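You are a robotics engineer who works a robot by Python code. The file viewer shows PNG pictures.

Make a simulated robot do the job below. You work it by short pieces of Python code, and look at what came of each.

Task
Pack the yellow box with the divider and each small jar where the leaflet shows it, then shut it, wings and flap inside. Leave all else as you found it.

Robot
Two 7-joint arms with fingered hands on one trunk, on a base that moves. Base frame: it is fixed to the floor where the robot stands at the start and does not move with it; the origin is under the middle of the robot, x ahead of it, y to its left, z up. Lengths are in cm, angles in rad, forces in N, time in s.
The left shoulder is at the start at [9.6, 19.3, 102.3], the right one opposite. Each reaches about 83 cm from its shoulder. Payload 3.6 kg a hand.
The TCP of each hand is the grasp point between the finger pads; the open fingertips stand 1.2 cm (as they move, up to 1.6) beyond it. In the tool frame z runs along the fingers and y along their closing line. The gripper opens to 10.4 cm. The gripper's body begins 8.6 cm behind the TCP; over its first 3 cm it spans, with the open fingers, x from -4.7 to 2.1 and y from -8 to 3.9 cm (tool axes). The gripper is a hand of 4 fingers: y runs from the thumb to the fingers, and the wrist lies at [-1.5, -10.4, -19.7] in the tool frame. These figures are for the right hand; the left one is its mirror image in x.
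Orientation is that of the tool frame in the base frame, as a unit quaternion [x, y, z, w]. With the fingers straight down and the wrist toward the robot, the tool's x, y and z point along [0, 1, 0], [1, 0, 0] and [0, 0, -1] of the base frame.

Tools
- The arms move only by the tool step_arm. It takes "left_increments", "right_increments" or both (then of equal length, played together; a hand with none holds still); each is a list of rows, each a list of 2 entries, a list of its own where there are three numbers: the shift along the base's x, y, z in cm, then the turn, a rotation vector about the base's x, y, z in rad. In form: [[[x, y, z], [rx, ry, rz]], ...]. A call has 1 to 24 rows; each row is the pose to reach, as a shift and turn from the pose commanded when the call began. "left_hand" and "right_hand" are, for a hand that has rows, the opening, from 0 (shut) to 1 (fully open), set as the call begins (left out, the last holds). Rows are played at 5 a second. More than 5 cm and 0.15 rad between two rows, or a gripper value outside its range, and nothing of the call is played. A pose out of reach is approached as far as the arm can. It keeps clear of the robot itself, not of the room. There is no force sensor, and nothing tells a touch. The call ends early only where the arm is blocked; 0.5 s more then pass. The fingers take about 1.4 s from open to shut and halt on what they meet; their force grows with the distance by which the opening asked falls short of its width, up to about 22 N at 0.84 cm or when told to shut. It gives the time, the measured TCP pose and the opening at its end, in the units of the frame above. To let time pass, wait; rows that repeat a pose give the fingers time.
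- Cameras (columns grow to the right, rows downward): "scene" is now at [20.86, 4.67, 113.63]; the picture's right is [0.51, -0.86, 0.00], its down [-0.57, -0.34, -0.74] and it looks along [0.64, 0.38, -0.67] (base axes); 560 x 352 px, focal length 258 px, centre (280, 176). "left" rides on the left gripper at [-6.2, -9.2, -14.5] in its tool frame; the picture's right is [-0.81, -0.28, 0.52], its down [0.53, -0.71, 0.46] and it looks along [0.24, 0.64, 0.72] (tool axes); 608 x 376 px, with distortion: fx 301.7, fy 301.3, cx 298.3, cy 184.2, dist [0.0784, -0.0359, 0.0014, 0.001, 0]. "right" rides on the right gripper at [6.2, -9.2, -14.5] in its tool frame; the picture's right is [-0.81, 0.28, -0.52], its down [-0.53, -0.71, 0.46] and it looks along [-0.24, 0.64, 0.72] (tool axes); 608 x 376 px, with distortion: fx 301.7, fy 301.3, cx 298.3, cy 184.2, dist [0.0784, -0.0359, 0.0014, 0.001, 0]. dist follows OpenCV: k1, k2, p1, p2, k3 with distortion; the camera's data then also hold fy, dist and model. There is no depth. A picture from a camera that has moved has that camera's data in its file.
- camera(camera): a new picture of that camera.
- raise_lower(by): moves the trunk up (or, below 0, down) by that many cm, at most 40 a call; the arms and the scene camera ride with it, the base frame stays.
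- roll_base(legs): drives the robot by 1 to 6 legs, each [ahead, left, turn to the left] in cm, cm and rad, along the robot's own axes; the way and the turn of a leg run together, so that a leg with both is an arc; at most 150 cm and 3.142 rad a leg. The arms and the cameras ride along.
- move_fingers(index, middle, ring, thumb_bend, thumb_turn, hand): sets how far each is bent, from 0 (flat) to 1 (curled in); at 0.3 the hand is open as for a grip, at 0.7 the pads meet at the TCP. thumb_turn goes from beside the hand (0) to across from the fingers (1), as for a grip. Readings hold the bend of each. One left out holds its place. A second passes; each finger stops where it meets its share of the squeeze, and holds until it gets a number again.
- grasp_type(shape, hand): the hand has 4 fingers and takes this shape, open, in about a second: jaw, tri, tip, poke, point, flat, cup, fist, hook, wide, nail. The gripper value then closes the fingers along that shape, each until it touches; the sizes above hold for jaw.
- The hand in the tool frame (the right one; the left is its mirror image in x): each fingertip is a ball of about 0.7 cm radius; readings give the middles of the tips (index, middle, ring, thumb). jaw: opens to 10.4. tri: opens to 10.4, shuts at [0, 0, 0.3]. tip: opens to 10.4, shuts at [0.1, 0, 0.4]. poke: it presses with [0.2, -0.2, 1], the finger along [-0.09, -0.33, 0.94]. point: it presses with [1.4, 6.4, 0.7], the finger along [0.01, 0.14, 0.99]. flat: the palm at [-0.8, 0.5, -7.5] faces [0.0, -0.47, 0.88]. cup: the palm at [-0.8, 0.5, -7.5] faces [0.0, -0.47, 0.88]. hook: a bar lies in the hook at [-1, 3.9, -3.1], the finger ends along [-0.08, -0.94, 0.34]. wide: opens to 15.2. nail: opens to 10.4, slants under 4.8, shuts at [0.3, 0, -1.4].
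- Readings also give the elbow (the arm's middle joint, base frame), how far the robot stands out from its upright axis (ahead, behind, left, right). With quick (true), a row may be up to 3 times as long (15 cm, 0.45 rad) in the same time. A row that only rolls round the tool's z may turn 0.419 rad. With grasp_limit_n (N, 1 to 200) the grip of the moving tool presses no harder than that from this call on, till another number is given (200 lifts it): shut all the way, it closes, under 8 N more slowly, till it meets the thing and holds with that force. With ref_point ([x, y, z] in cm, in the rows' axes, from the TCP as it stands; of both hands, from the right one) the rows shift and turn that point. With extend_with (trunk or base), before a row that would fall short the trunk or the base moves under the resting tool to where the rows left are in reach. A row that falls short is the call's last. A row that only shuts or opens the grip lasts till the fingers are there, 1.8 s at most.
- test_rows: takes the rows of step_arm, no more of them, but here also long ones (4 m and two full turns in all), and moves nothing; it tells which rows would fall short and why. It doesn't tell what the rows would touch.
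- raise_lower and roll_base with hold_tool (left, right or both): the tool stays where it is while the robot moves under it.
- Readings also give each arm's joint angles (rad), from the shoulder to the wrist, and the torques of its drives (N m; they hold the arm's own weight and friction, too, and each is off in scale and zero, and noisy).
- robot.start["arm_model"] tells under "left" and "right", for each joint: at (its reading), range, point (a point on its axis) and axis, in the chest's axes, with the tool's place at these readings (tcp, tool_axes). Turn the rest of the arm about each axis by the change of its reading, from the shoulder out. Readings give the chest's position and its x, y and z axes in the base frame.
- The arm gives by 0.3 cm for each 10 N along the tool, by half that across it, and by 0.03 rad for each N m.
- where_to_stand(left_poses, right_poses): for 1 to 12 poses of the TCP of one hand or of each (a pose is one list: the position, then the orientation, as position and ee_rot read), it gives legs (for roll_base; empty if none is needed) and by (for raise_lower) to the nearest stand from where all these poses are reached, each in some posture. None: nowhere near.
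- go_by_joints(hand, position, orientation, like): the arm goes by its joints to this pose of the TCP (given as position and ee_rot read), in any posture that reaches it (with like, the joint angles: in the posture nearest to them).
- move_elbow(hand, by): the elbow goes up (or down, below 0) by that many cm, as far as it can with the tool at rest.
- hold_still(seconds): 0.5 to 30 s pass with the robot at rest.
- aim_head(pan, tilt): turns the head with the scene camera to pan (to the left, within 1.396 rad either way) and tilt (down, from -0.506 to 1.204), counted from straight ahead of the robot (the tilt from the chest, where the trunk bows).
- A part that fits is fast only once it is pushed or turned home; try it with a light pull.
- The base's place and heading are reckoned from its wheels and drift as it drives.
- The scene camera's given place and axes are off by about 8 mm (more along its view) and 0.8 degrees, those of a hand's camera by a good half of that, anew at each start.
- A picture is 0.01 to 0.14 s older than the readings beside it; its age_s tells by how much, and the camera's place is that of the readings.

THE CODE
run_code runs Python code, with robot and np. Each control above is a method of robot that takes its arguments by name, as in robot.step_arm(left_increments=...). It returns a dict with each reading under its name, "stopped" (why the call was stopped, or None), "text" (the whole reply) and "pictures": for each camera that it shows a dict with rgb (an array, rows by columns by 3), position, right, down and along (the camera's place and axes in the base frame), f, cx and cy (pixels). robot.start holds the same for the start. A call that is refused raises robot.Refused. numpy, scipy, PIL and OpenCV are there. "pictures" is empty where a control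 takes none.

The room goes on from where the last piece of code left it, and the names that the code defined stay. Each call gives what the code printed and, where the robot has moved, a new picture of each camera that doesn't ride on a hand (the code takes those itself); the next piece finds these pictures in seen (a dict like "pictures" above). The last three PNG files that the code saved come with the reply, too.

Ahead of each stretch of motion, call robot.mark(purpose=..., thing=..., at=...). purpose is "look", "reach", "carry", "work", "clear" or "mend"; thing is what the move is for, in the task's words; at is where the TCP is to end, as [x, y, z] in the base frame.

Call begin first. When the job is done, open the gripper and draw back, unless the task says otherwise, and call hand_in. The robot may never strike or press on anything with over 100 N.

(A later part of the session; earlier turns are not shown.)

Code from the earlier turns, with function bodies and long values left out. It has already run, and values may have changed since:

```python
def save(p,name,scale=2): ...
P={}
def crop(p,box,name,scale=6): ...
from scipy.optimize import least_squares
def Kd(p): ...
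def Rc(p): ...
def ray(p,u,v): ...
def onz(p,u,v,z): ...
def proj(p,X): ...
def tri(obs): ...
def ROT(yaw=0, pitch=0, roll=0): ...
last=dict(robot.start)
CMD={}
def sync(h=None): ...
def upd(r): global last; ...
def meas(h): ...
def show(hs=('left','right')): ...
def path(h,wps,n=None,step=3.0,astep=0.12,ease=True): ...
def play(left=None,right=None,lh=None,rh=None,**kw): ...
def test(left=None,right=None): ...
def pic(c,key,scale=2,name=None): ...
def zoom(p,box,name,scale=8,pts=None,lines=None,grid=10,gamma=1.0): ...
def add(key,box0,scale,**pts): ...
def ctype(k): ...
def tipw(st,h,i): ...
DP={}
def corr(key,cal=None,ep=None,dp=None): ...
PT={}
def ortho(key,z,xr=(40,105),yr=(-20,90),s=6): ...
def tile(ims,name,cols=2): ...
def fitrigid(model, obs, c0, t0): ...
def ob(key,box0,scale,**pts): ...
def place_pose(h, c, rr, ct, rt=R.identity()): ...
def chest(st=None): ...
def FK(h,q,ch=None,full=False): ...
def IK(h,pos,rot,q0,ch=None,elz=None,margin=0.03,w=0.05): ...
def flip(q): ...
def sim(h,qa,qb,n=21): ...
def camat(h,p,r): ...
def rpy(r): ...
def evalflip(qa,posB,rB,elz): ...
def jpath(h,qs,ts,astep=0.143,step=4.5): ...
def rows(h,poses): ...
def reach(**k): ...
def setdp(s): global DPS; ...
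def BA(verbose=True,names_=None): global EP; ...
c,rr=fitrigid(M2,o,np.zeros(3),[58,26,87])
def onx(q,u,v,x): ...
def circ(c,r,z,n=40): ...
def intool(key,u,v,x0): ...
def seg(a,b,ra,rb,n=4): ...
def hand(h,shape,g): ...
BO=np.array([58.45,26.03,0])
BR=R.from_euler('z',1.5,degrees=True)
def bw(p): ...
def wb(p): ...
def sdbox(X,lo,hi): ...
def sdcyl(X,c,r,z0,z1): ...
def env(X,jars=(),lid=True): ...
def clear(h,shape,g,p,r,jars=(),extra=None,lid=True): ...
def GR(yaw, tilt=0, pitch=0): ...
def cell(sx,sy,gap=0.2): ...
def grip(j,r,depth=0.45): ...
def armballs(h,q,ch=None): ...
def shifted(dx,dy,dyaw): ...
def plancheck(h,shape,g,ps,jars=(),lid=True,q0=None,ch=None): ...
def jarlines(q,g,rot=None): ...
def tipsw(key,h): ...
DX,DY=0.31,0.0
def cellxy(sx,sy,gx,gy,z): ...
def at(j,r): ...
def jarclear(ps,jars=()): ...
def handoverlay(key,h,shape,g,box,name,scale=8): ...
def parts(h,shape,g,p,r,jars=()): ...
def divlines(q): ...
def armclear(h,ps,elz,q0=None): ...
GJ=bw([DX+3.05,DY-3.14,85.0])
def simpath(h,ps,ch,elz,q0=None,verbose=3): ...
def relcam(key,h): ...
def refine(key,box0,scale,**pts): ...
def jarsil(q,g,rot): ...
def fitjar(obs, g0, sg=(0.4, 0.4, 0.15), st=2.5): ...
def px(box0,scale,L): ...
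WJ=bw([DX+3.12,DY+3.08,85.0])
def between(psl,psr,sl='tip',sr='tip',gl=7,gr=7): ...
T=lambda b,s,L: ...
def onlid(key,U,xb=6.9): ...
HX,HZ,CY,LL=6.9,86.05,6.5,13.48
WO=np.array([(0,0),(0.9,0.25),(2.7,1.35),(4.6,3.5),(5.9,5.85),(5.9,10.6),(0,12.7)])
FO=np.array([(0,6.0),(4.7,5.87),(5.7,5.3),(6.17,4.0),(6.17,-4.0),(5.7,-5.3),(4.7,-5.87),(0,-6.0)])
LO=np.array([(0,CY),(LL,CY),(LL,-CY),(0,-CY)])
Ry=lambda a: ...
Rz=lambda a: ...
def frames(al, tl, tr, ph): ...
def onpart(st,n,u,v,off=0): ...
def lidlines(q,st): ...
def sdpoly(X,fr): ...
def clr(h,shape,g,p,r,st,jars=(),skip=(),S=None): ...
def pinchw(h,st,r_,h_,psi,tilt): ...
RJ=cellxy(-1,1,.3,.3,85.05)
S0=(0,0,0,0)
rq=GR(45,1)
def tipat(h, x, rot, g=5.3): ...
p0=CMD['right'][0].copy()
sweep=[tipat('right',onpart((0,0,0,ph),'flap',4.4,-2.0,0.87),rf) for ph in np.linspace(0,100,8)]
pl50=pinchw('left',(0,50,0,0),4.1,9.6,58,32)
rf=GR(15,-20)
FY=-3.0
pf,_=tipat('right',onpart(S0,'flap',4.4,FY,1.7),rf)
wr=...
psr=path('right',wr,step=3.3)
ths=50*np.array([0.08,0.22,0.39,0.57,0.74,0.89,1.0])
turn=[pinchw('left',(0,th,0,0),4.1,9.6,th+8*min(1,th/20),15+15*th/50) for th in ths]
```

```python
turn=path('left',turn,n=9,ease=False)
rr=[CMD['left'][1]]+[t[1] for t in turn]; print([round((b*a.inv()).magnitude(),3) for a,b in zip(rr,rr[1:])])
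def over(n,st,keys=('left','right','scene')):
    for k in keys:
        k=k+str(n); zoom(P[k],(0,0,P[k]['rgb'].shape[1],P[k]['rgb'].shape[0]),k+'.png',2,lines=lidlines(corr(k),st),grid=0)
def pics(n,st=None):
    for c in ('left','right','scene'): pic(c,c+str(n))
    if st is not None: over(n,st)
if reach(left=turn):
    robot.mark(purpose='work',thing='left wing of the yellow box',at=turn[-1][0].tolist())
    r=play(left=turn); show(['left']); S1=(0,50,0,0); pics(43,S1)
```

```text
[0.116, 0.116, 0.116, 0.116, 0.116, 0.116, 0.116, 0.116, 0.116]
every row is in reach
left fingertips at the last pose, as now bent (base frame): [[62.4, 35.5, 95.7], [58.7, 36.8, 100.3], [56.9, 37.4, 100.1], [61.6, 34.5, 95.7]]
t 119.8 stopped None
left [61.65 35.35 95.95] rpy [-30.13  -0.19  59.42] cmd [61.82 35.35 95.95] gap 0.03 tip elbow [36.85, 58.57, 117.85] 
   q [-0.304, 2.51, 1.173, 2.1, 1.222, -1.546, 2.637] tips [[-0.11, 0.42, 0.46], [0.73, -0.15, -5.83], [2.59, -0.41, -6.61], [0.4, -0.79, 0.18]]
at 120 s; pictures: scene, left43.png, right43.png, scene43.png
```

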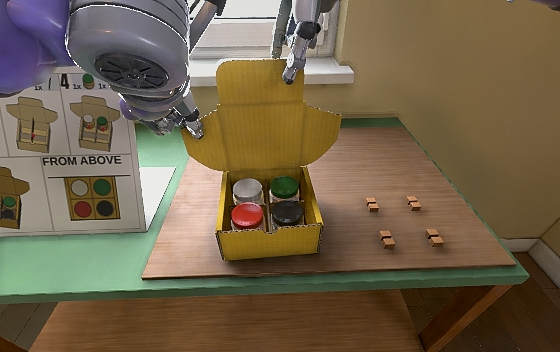

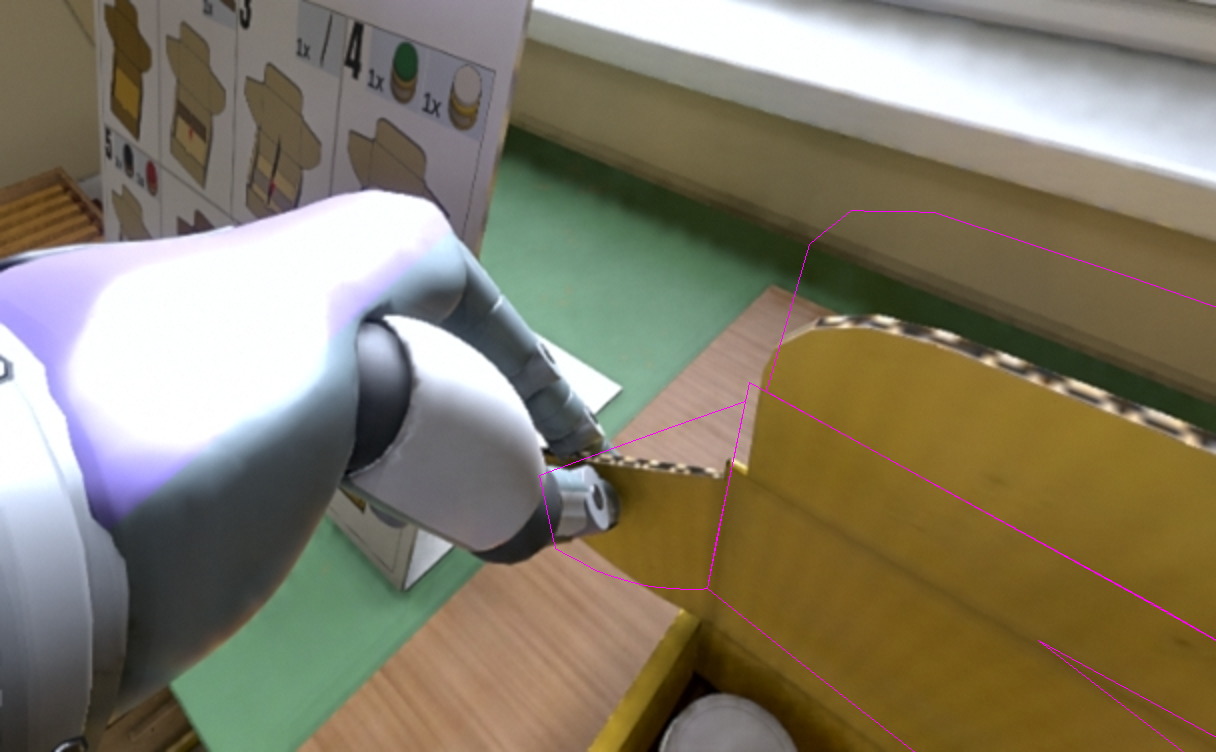

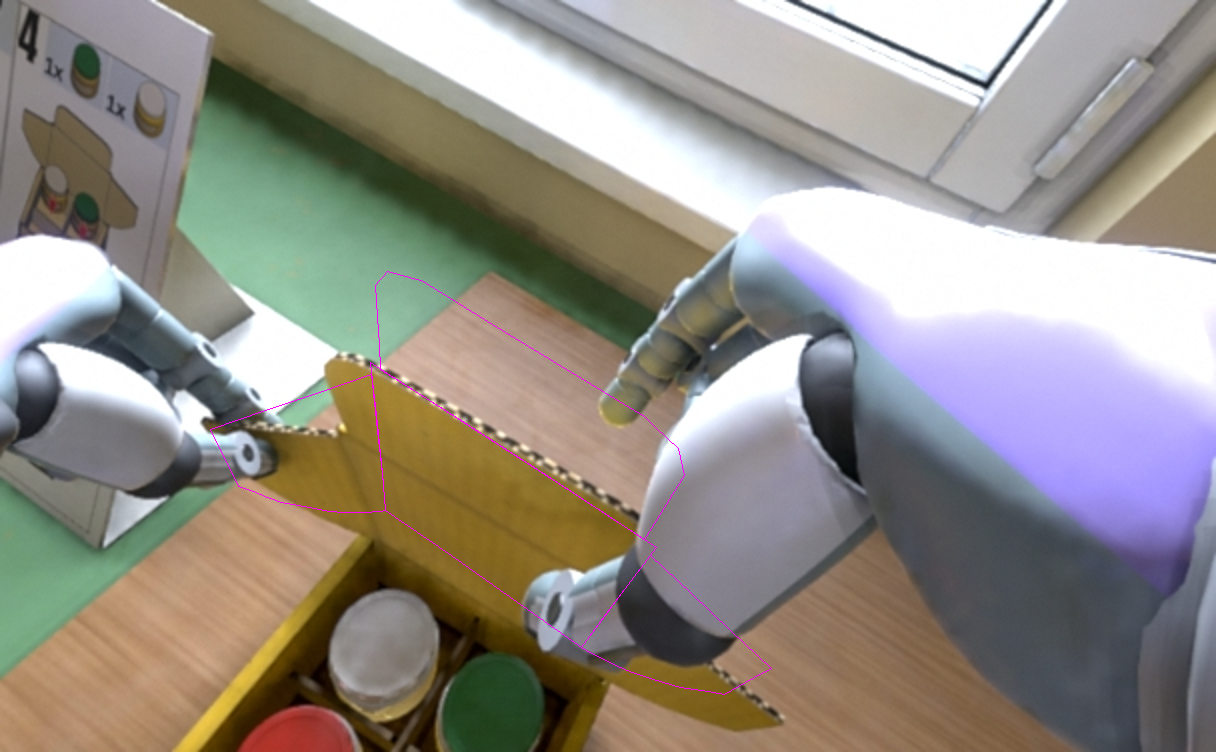

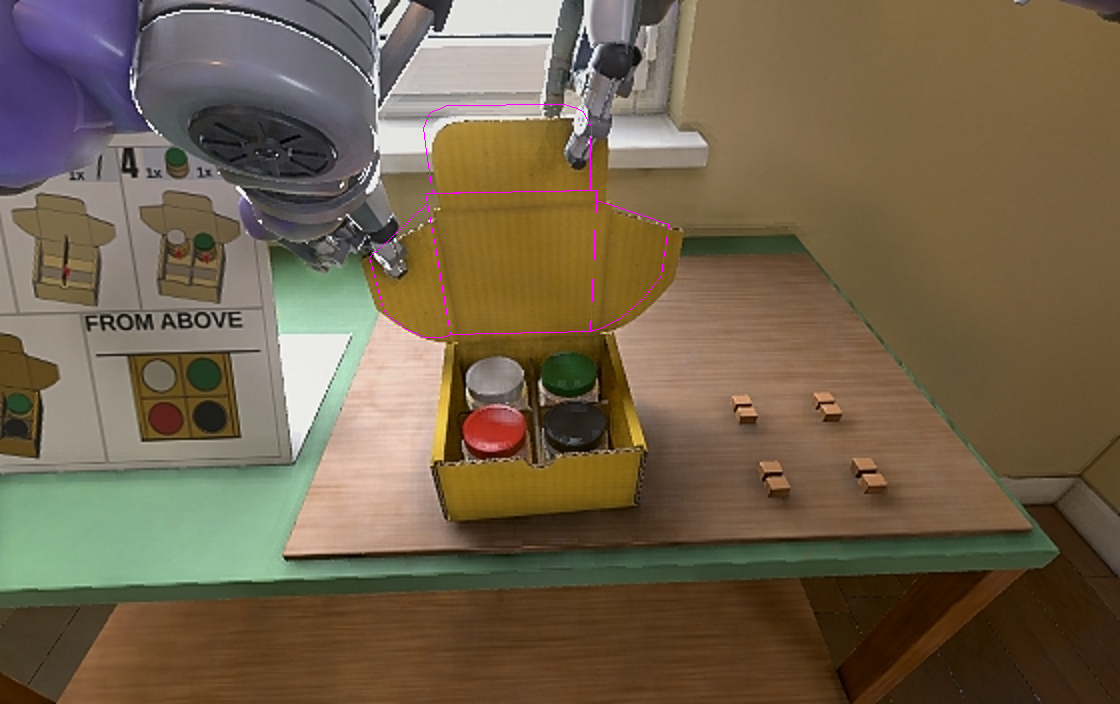

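```python
zoom(P['scene43'],(170,50,350,270),'a.png',6,grid=0)
zoom(P['right43'],(80,160,420,376),'b.png',4,grid=0)
zoom(P['left43'],(250,140,608,376),'c.png',3,grid=0)
print(last['left_drive torques'] if 'left_drive torques' in last else [k for k in last])
```

```text
['stopped', 'text', 'time_s', 'left_position', 'left_ee_rot', 'left_finger_gap', 'left_shape', 'left_bend', 'left_fingertips', 'left_joint angles', 'left_joint torques', 'left_elbow', 'right_position', 'right_ee_rot', 'right_finger_gap', 'right_shape', 'right_bend', 'right_fingertips', 'right_joint angles', 'right_joint torques', 'right_elbow', 'trunk travel left (down, up)', 'robot x, y, heading', 'stands out', 'chest position', 'chest axes', 'head pan, tilt', 'pictures', 'arm_model', "right joints allow a turn about the tool's z of", 'taken', 'right hand out of reach, approached as far as the arm can', "left joints allow a turn about the tool's z of"]
at 120 s; pictures: a.png, b.png, c.png
```

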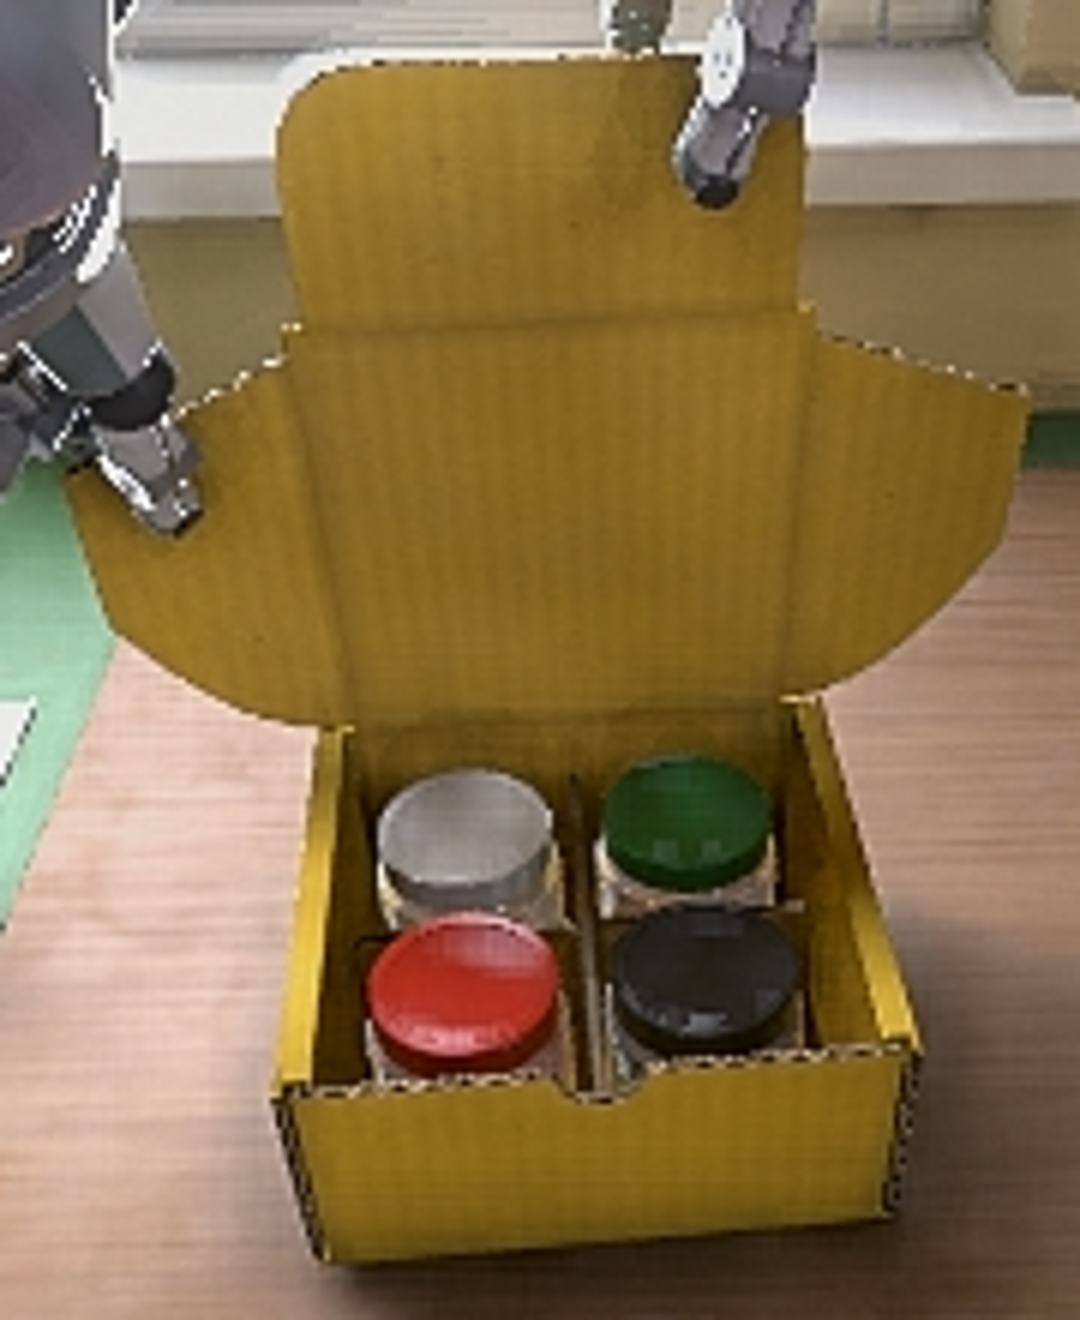

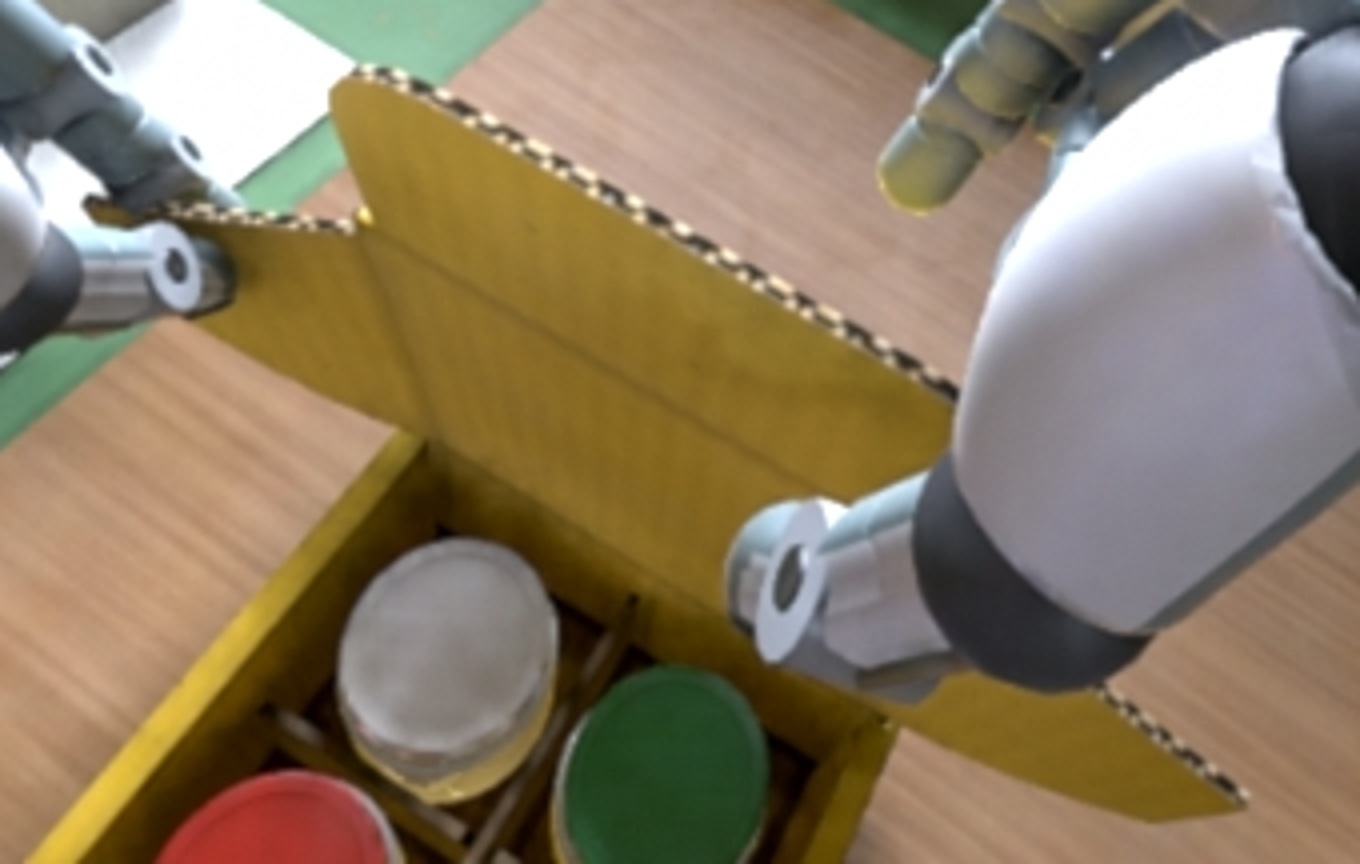

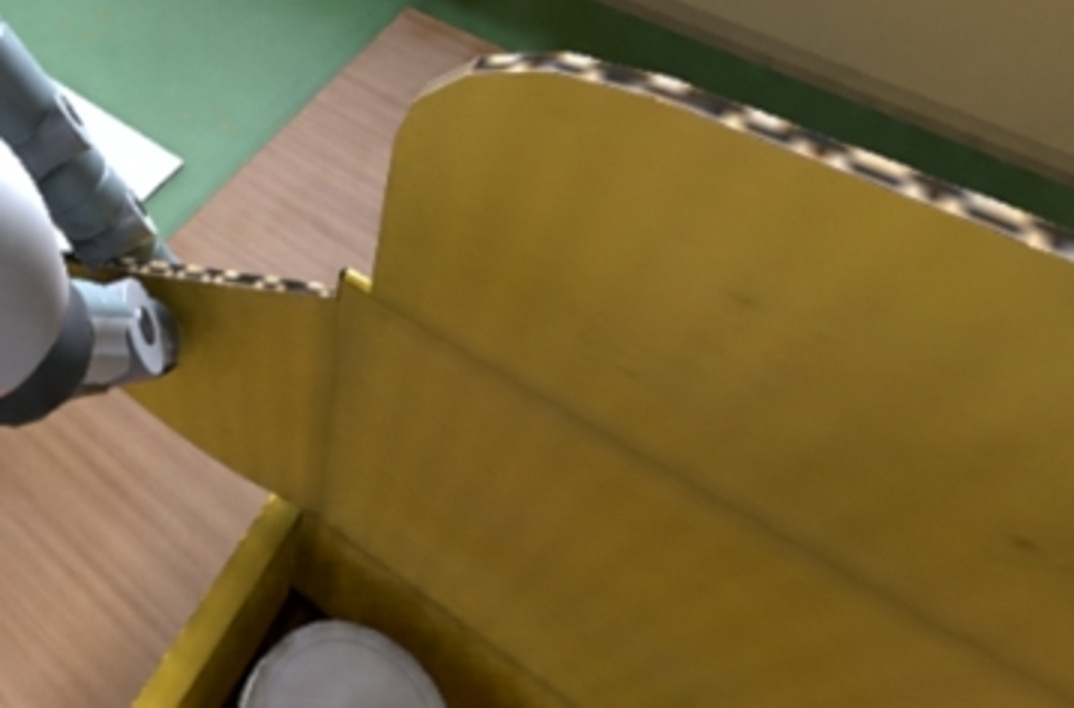

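```python
BO0,BR0=BO.copy(),BR; print(BO,BR.as_rotvec())
BP={k:wb(PT[k]) for k in ['wLbo','wRbo','wLfo','wRfo','wLfi','wRfi','notchL','notchR','fbl','fbr']}
print({k:v.round(2) for k,v in BP.items()})
LP={'wingL':('wL',5.9,10.6),'wingR':('wR',5.9,10.6),'wingLk':('wL',5.95,5.85),'wingRk':('wR',5.95,5.85),'rootL':('wL',0.1,12.7),'rootR':('wR',0.1,12.7),'lidTL':('lid',LL,CY),'lidTR':('lid',LL,-CY),'hingeL':('lid',0,CY),'hingeR':('lid',0,-CY)}
def mp(n,st):
    if n in BP: return bw(BP[n])
    return onpart(st,*LP[n])
def segd(u,L):
    A,B=L[:-1],L[1:]; e=B-A; t=np.clip(((u-A)*e).sum(1)/np.maximum((e*e).sum(1),1e-9),0,1); return np.linalg.norm(u-A-t[:,None]*e,axis=1).min()
EDG={'flapT':('flap',FO[1:7]),'flapS':('flap',FO),'wLT':('wL',WO[5:7]),'wRT':('wR',WO[5:7]),'wLO':('wL',WO),'wRO':('wR',WO),'crF':('lid',LO[1:3]),'crL':('lid',LO[0:2]),'crR':('lid',LO[2:4])}
POSE=np.zeros(3)
def setpose(x):
    global BO,BR
    BO=BO0+[x[0],x[1],0]; BR=Rz(x[2])*BR0
def fitstate(obs,st0,sst=(30,30,30,30),spose=(2,2,10),keep=True):
    global POSE
    keys=[o[0] for o in obs]
    def f(x,rep=False):
        setpose(x[:3]); st=x[3:7]; e=[]; F=frames(*st); out={}
        for i,(k,b0,sc,D) in enumerate(obs):
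            d=x[7+6*i:13+6*i]; q=corr(k,dp=d)
            for n,v in D.items():
                if n in EDG:
                    o,a,b,c,_=F[EDG[n][0]]; O=EDG[n][1]; O3=np.vstack([np.linspace(O[j],O[j+1],4) for j in range(len(O)-1)]); L=proj(q,o+np.outer(O3[:,0],a)+np.outer(O3[:,1],b))
                    r_=[segd(np.array(b0)+np.array(u)/sc,L) for u in v]
                else: r_=proj(q,mp(n,st)[None])[0]-np.array(b0)-np.array(v)/sc
                e+=list(np.array(r_)/(1.0 if k.startswith('scene') else 1.8)); out[k,n]=np.round(r_,1).tolist()
            e+=list(d/[.12,.12,.12,.15,.15,.15])
        if rep: return out
        return np.r_[e,(x[:3]-POSE)/spose,(st-st0)/sst]
    s=least_squares(f,np.r_[POSE,st0,np.zeros(6*len(obs))],loss='soft_l1',f_scale=1.5,x_scale=np.r_[.1,.1,1,1,1,1,1,np.ones(6*len(obs))*.1])
    out=f(s.x,True)
    for i,k in enumerate(keys): DP[k]=s.x[7+6*i:13+6*i]
    if keep: POSE=s.x[:3].copy()
    setpose(POSE); print('pose',s.x[:3].round(2),'state',s.x[3:7].round(1)); print({k:v for k,v in out.items() if np.abs(v).max()>1.5}); return s.x[3:7]
obs=[('scene43',(170,50),6,dict(wLbo=(321,728),wRbo=(820,697),wLfo=(274,1095),wRfo=(922,1047),fbl=(326,1262),fbr=(888,1218),notchL=(553,1082),notchR=(648,1070),lidTL=(283,325),lidTR=(815,308),wingR=(1030,388),wingRk=(1005,540),wingL=(62,478),wingLk=(110,628),flapT=[(400,62),(600,58)])),
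('right43',(80,160),4,dict(wingL=(86,203),rootL=(350,229),lidTL=(360,210),wLbo=(400,428),wRbo=(897,730),wingR=(1248,800),wingRk=(1155,822),flapT=[(450,102),(700,240),(900,362)])),
('left43',(250,140),3,dict(lidTL=(342,272),rootL=(332,292),wLbo=(273,494),wLT=[(150,267),(250,280)],flapT=[(620,78),(850,160),(1050,238)]))]
S1=fitstate(obs,(5,20,0,0)); over(43,S1)
print(wb(meas('left')[0]), tipsw('left43','left'))
o,a,b,c,_=frames(*S1)['wL']; print([(np.array([a,b,c])@(t-o)).round(2) for t in tipsw('left43','left')])
print(last['left_bend'],last['left_joint torques'],P['left42']['state']['left_bend'])
```

```text
[58.45 26.03  0.  ] [0.   0.   0.03]
{'wLbo': array([ 7.08,  7.7 , 85.99]), 'wRbo': array([ 7.03, -7.78, 86.01]), 'wLfo': array([-6.82,  7.62, 86.13]), 'wRfo': array([-6.96, -7.68, 86.02]), 'wLfi': array([-6.59,  6.86, 86.02]), 'wRfi': array([-6.51, -6.87, 86.02]), 'notchL': array([-6.86,  1.08, 85.94]), 'notchR': array([-6.86, -1.12, 85.99]), 'fbl': array([-6.92,  7.44, 79.01]), 'fbr': array([-6.92, -7.44, 78.97])}
pose [-0.92 -1.31  3.32] state [ 5.  15.4 -0.8  0.5]
{('right43', 'rootL'): [1.8, 0.1], ('right43', 'wLbo'): [1.4, -1.8], ('left43', 'wLbo'): [1.2, -2.6]}
[ 5.   10.25 95.95] [array([62.14, 35.55, 95.61]), array([61.03, 34.8 , 95.59])]
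[array([3.91, 9.64, 0.5 ]), array([ 3.6 ,  9.73, -0.8 ])]
[0.69, 1.0, 1.0, 0.7, 1.0] [12.29, 3.46, 7.74, -1.41, -1.0, -0.33, 0.35] [0.69, 0.97, 0.99, 0.7, 1.0]
at 120 s; pictures: left43.png, right43.png, scene43.png
```

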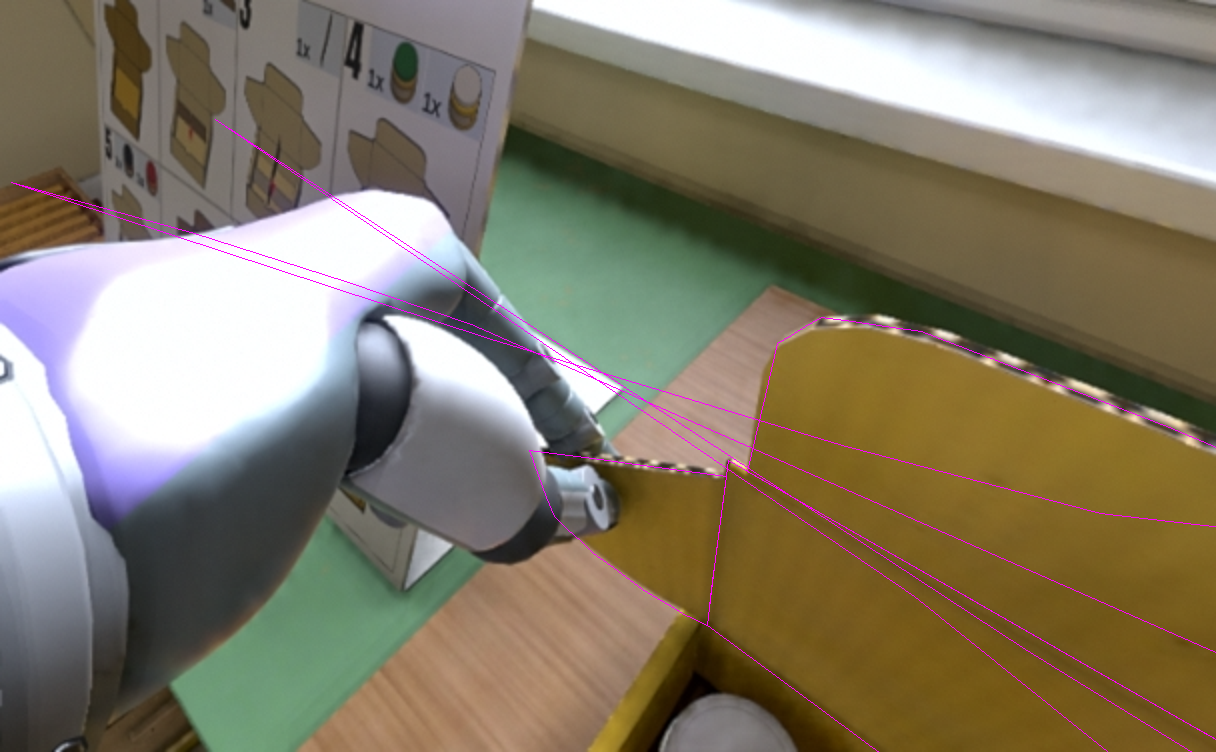

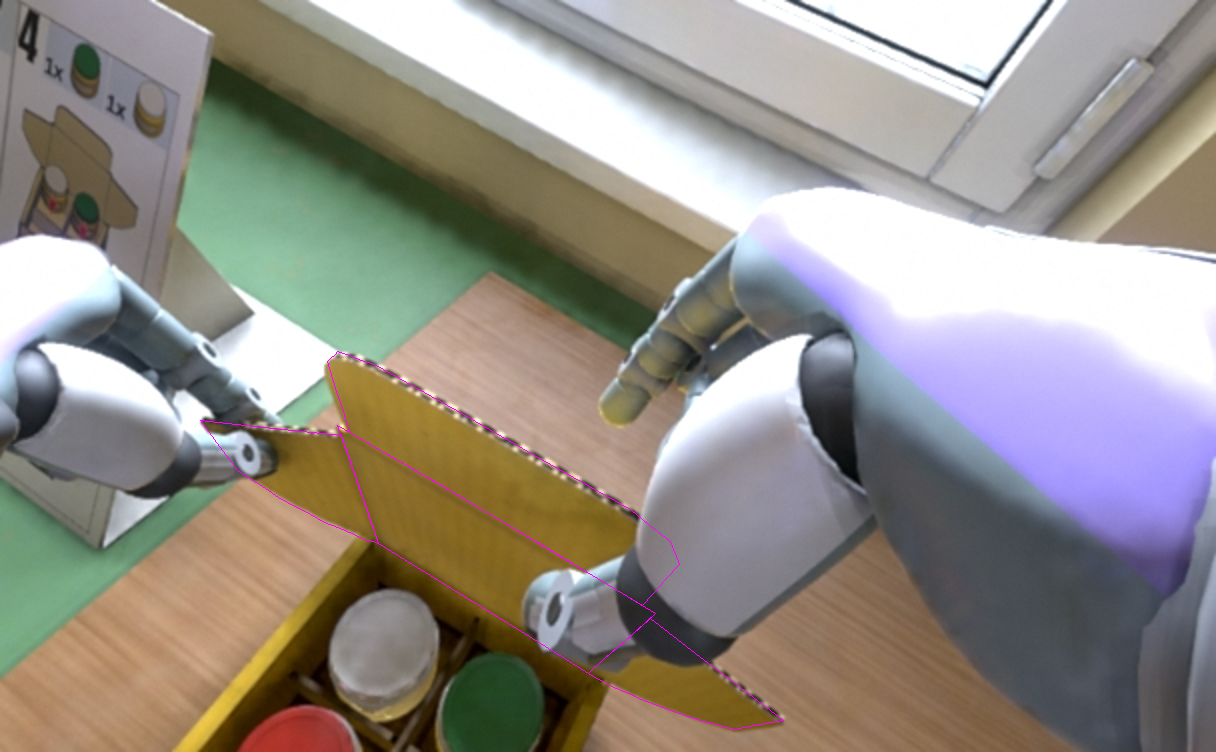

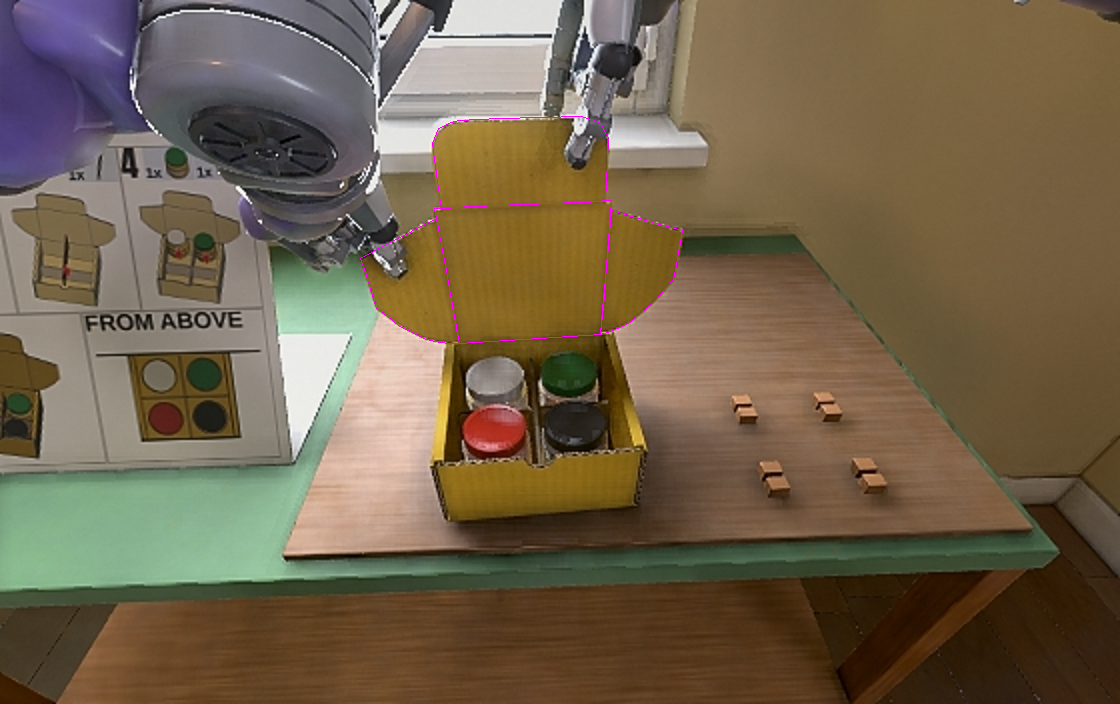

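```python
def pinchf(st,s,y,pitch,tilt,psi=8):
    rot=BR*Ry(-pitch)*GR(psi,tilt); return onpart(st,'flap',s,y)-rot.apply([0,0,0.35]),rot
o,a,b,c,_=frames(*S1)['flap']; print([(np.array([a,b,c])@(t-o)).round(2) for t in tipsw('right43','right')])
JS=[bw([DX+sx*3.1,DY+sy*3.1,85.05]) for sx in (1,-1) for sy in (1,-1)]
PH=[0,8,20,35,50,65,80,93,105]; PI=[5,22,38,52,62,70,78,85,90]
for tilt in (-20,-35,-50):
    ps=[pinchf((5,15,0,ph),4.4,-2.6,pi,-20+(tilt+20)*ph/105) for ph,pi in zip(PH,PI)]
    print(tilt,robot.test_rows(right_increments=rows('right',ps))['text'].split('\n')[0][:300])
    between([CMD['left']]*9,ps,gl=0.3,gr=0.3)
    print([clr('right','tip',0.3,p,r,(5,15,0,ph),JS,skip=[('flap',[0,1,34,35])])[0] for ph,(p,r) in zip(PH,ps)])
print([clr('left','tip',0.3,*CMD['left'],(5,15,0,ph),JS,skip=[('wL',range(58))])[0] for ph in PH])
```

```text
[array([ 4.29, -2.36,  3.85]), array([ 4.91, -3.55, -2.62])]
-20 every row is in reach
hand to hand 4.18 row 3
[(0.48, 'flap', 2), (0.21, 'flap', 2), (0.09, 'flap', 2), (0.12, 'flap', 2), (0.28, 'flap', 2), (0.48, 'flap', 2), (0.31, 'flap', 36), (0.14, 'flap', 36), (-0.03, 'flap', 36)]
-35 every row is in reach
hand to hand 4.57 row 1
[(0.48, 'flap', 2), (0.22, 'flap', 2), (0.1, 'flap', 2), (0.14, 'flap', 2), (0.31, 'flap', 2), (0.45, 'flap', 36), (0.22, 'flap', 36), (0.03, 'flap', 36), (-0.17, 'flap', 36)]
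-50 every row is in reach
hand to hand 4.9 row 1
[(0.48, 'flap', 2), (0.22, 'flap', 2), (0.12, 'flap', 2), (0.17, 'flap', 2), (0.34, 'flap', 2), (0.4, 'flap', 36), (0.18, 'flap', 36), (0.0, 'flap', 36), (-0.19, 'flap', 36)]
[(2.29, 'lid', 34), (2.29, 'lid', 34), (2.29, 'lid', 34), (2.29, 'lid', 34), (2.09, 'flap', 42), (1.88, 'flap', 41), (1.89, 'flap', 41), (2.13, 'flap', 41), (2.27, 'flap', 38)]
at 120 s; pictures: scene
```

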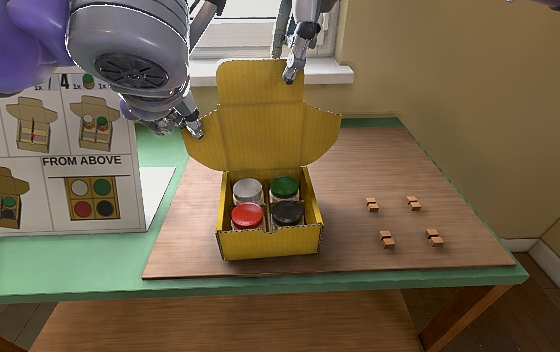

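```python
SF,YF=4.4,-2.6
g0=pinchf(S1,SF,YF,5,-20)
psr=path('right',[g0],n=2,ease=False)
robot.mark(purpose='reach',thing='flap of the yellow box',at=g0[0].tolist())
r=play(right=psr+[g0],rh=0.0,grasp_limit_n=18); show(['right'])
r=play(right=[g0]) if last['right_finger_gap']>0.6 else r
show(['right']); pics(44,S1)
```

```text
t 120.9 stopped None
right [ 62.89  22.26 104.34] rpy [19.11 -4.98 12.84] cmd [ 63.04  22.45 104.19] gap 2.77 tip elbow [40.13, -11.99, 111.97] 
   q [2.525, 0.625, -1.393, 1.731, 1.468, -1.206, 1.066] tips [[-0.05, 1.94, 0.45], [-0.88, -0.38, -4.82], [-2.53, -0.76, -5.62], [0.02, -2.26, 0.39]]
t 121.9 stopped None
right [ 62.89  22.27 104.37] rpy [19.11 -4.98 12.84] cmd [ 63.04  22.45 104.19] gap 0.0 tip elbow [40.13, -11.99, 111.97] 
   q [2.525, 0.625, -1.393, 1.73, 1.468, -1.206, 1.066] tips [[0.23, 0.56, 0.49], [-0.88, -0.38, -4.82], [-2.53, -0.76, -5.62], [-0.04, -1.06, 0.32]]
at 122 s; pictures: scene, left44.png, right44.png, scene44.png
```

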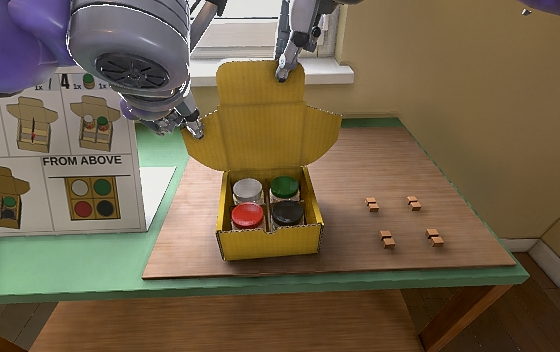

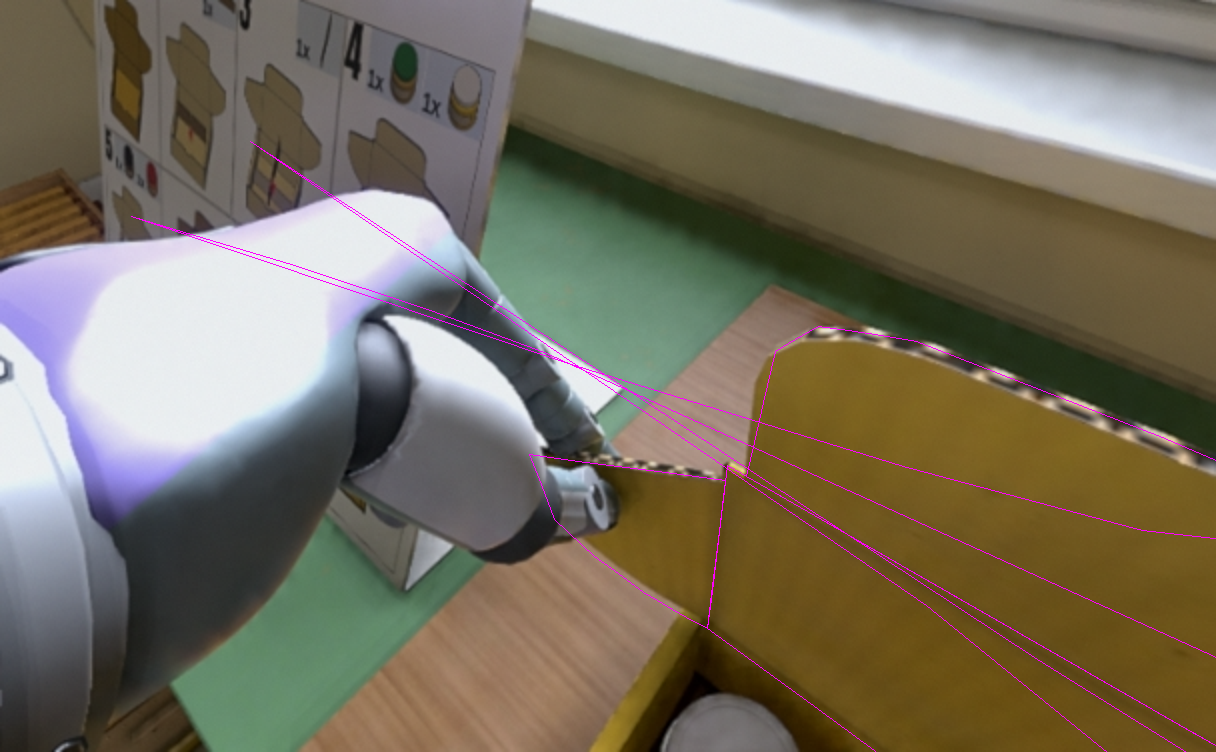

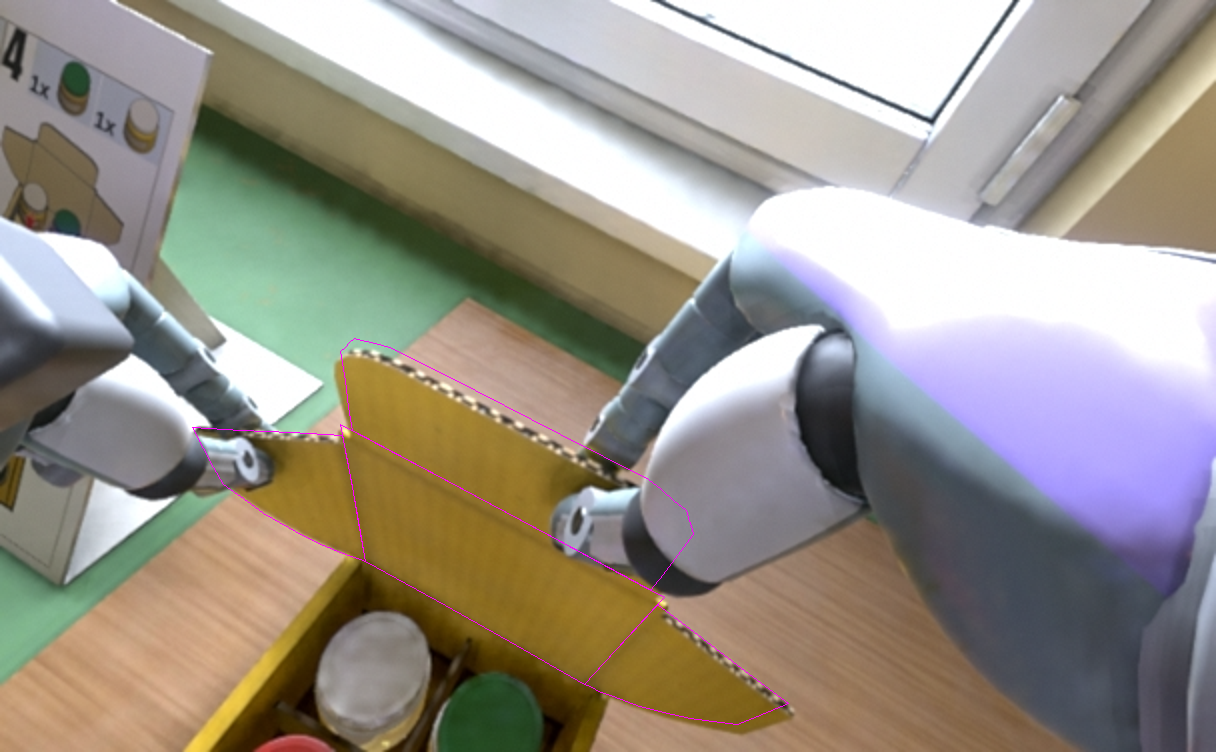

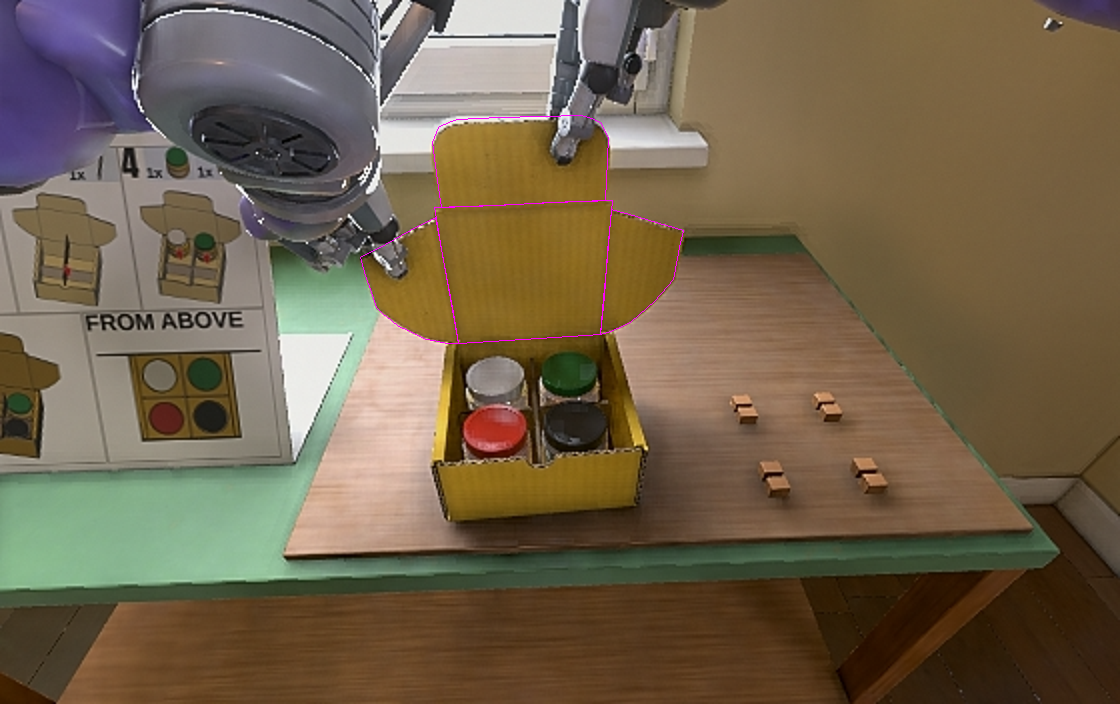

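```python
PC=np.array([0.1,-0.25,0.4])
o,a,b,c,_=frames(*S1)['flap']; x=np.array([a,b,c])@(CMD['right'][0]+CMD['right'][1].apply(PC)-o); print(x); SF,YF=x[0],x[1]
def pinchf(st,s,y,pitch,tilt,psi=8):
    rot=BR*Ry(-pitch)*GR(psi,tilt); return onpart(st,'flap',s,y)-rot.apply(PC),rot
ps=[pinchf((5,15,0,ph),SF,YF,pi,-20) for ph,pi in zip([9,18,29,40],[20,36,50,60])]
psr=path('right',ps,n=8,ease=False)
if reach(right=psr):
    robot.mark(purpose='work',thing='flap of the yellow box',at=psr[-1][0].tolist())
    r=play(right=psr); show(['right']); pics(45,(5,15,0,40))
```

```text
[ 4.39 -2.52 -0.26]
every row is in reach
right fingertips at the last pose, as now bent (base frame): [[60.7, 22.6, 103.3], [56.7, 19.3, 105.2], [56.6, 17.5, 105.2], [59.8, 22.1, 102.0]]
t 123.9 stopped None
right [ 60.08  22.05 103.13] rpy [  6.8  -58.87  20.28] cmd [ 60.22  22.21 103.  ] gap 0.0 tip elbow [37.21, -17.82, 102.44] 
   q [2.164, 0.859, -1.475, 2.41, -0.054, -1.096, 1.613] tips [[0.13, 0.35, 0.35], [-0.86, -0.27, -5.86], [-2.5, -0.51, -6.54], [0.04, -0.95, 0.28]]
at 124 s; pictures: scene, left45.png, right45.png, scene45.png
```

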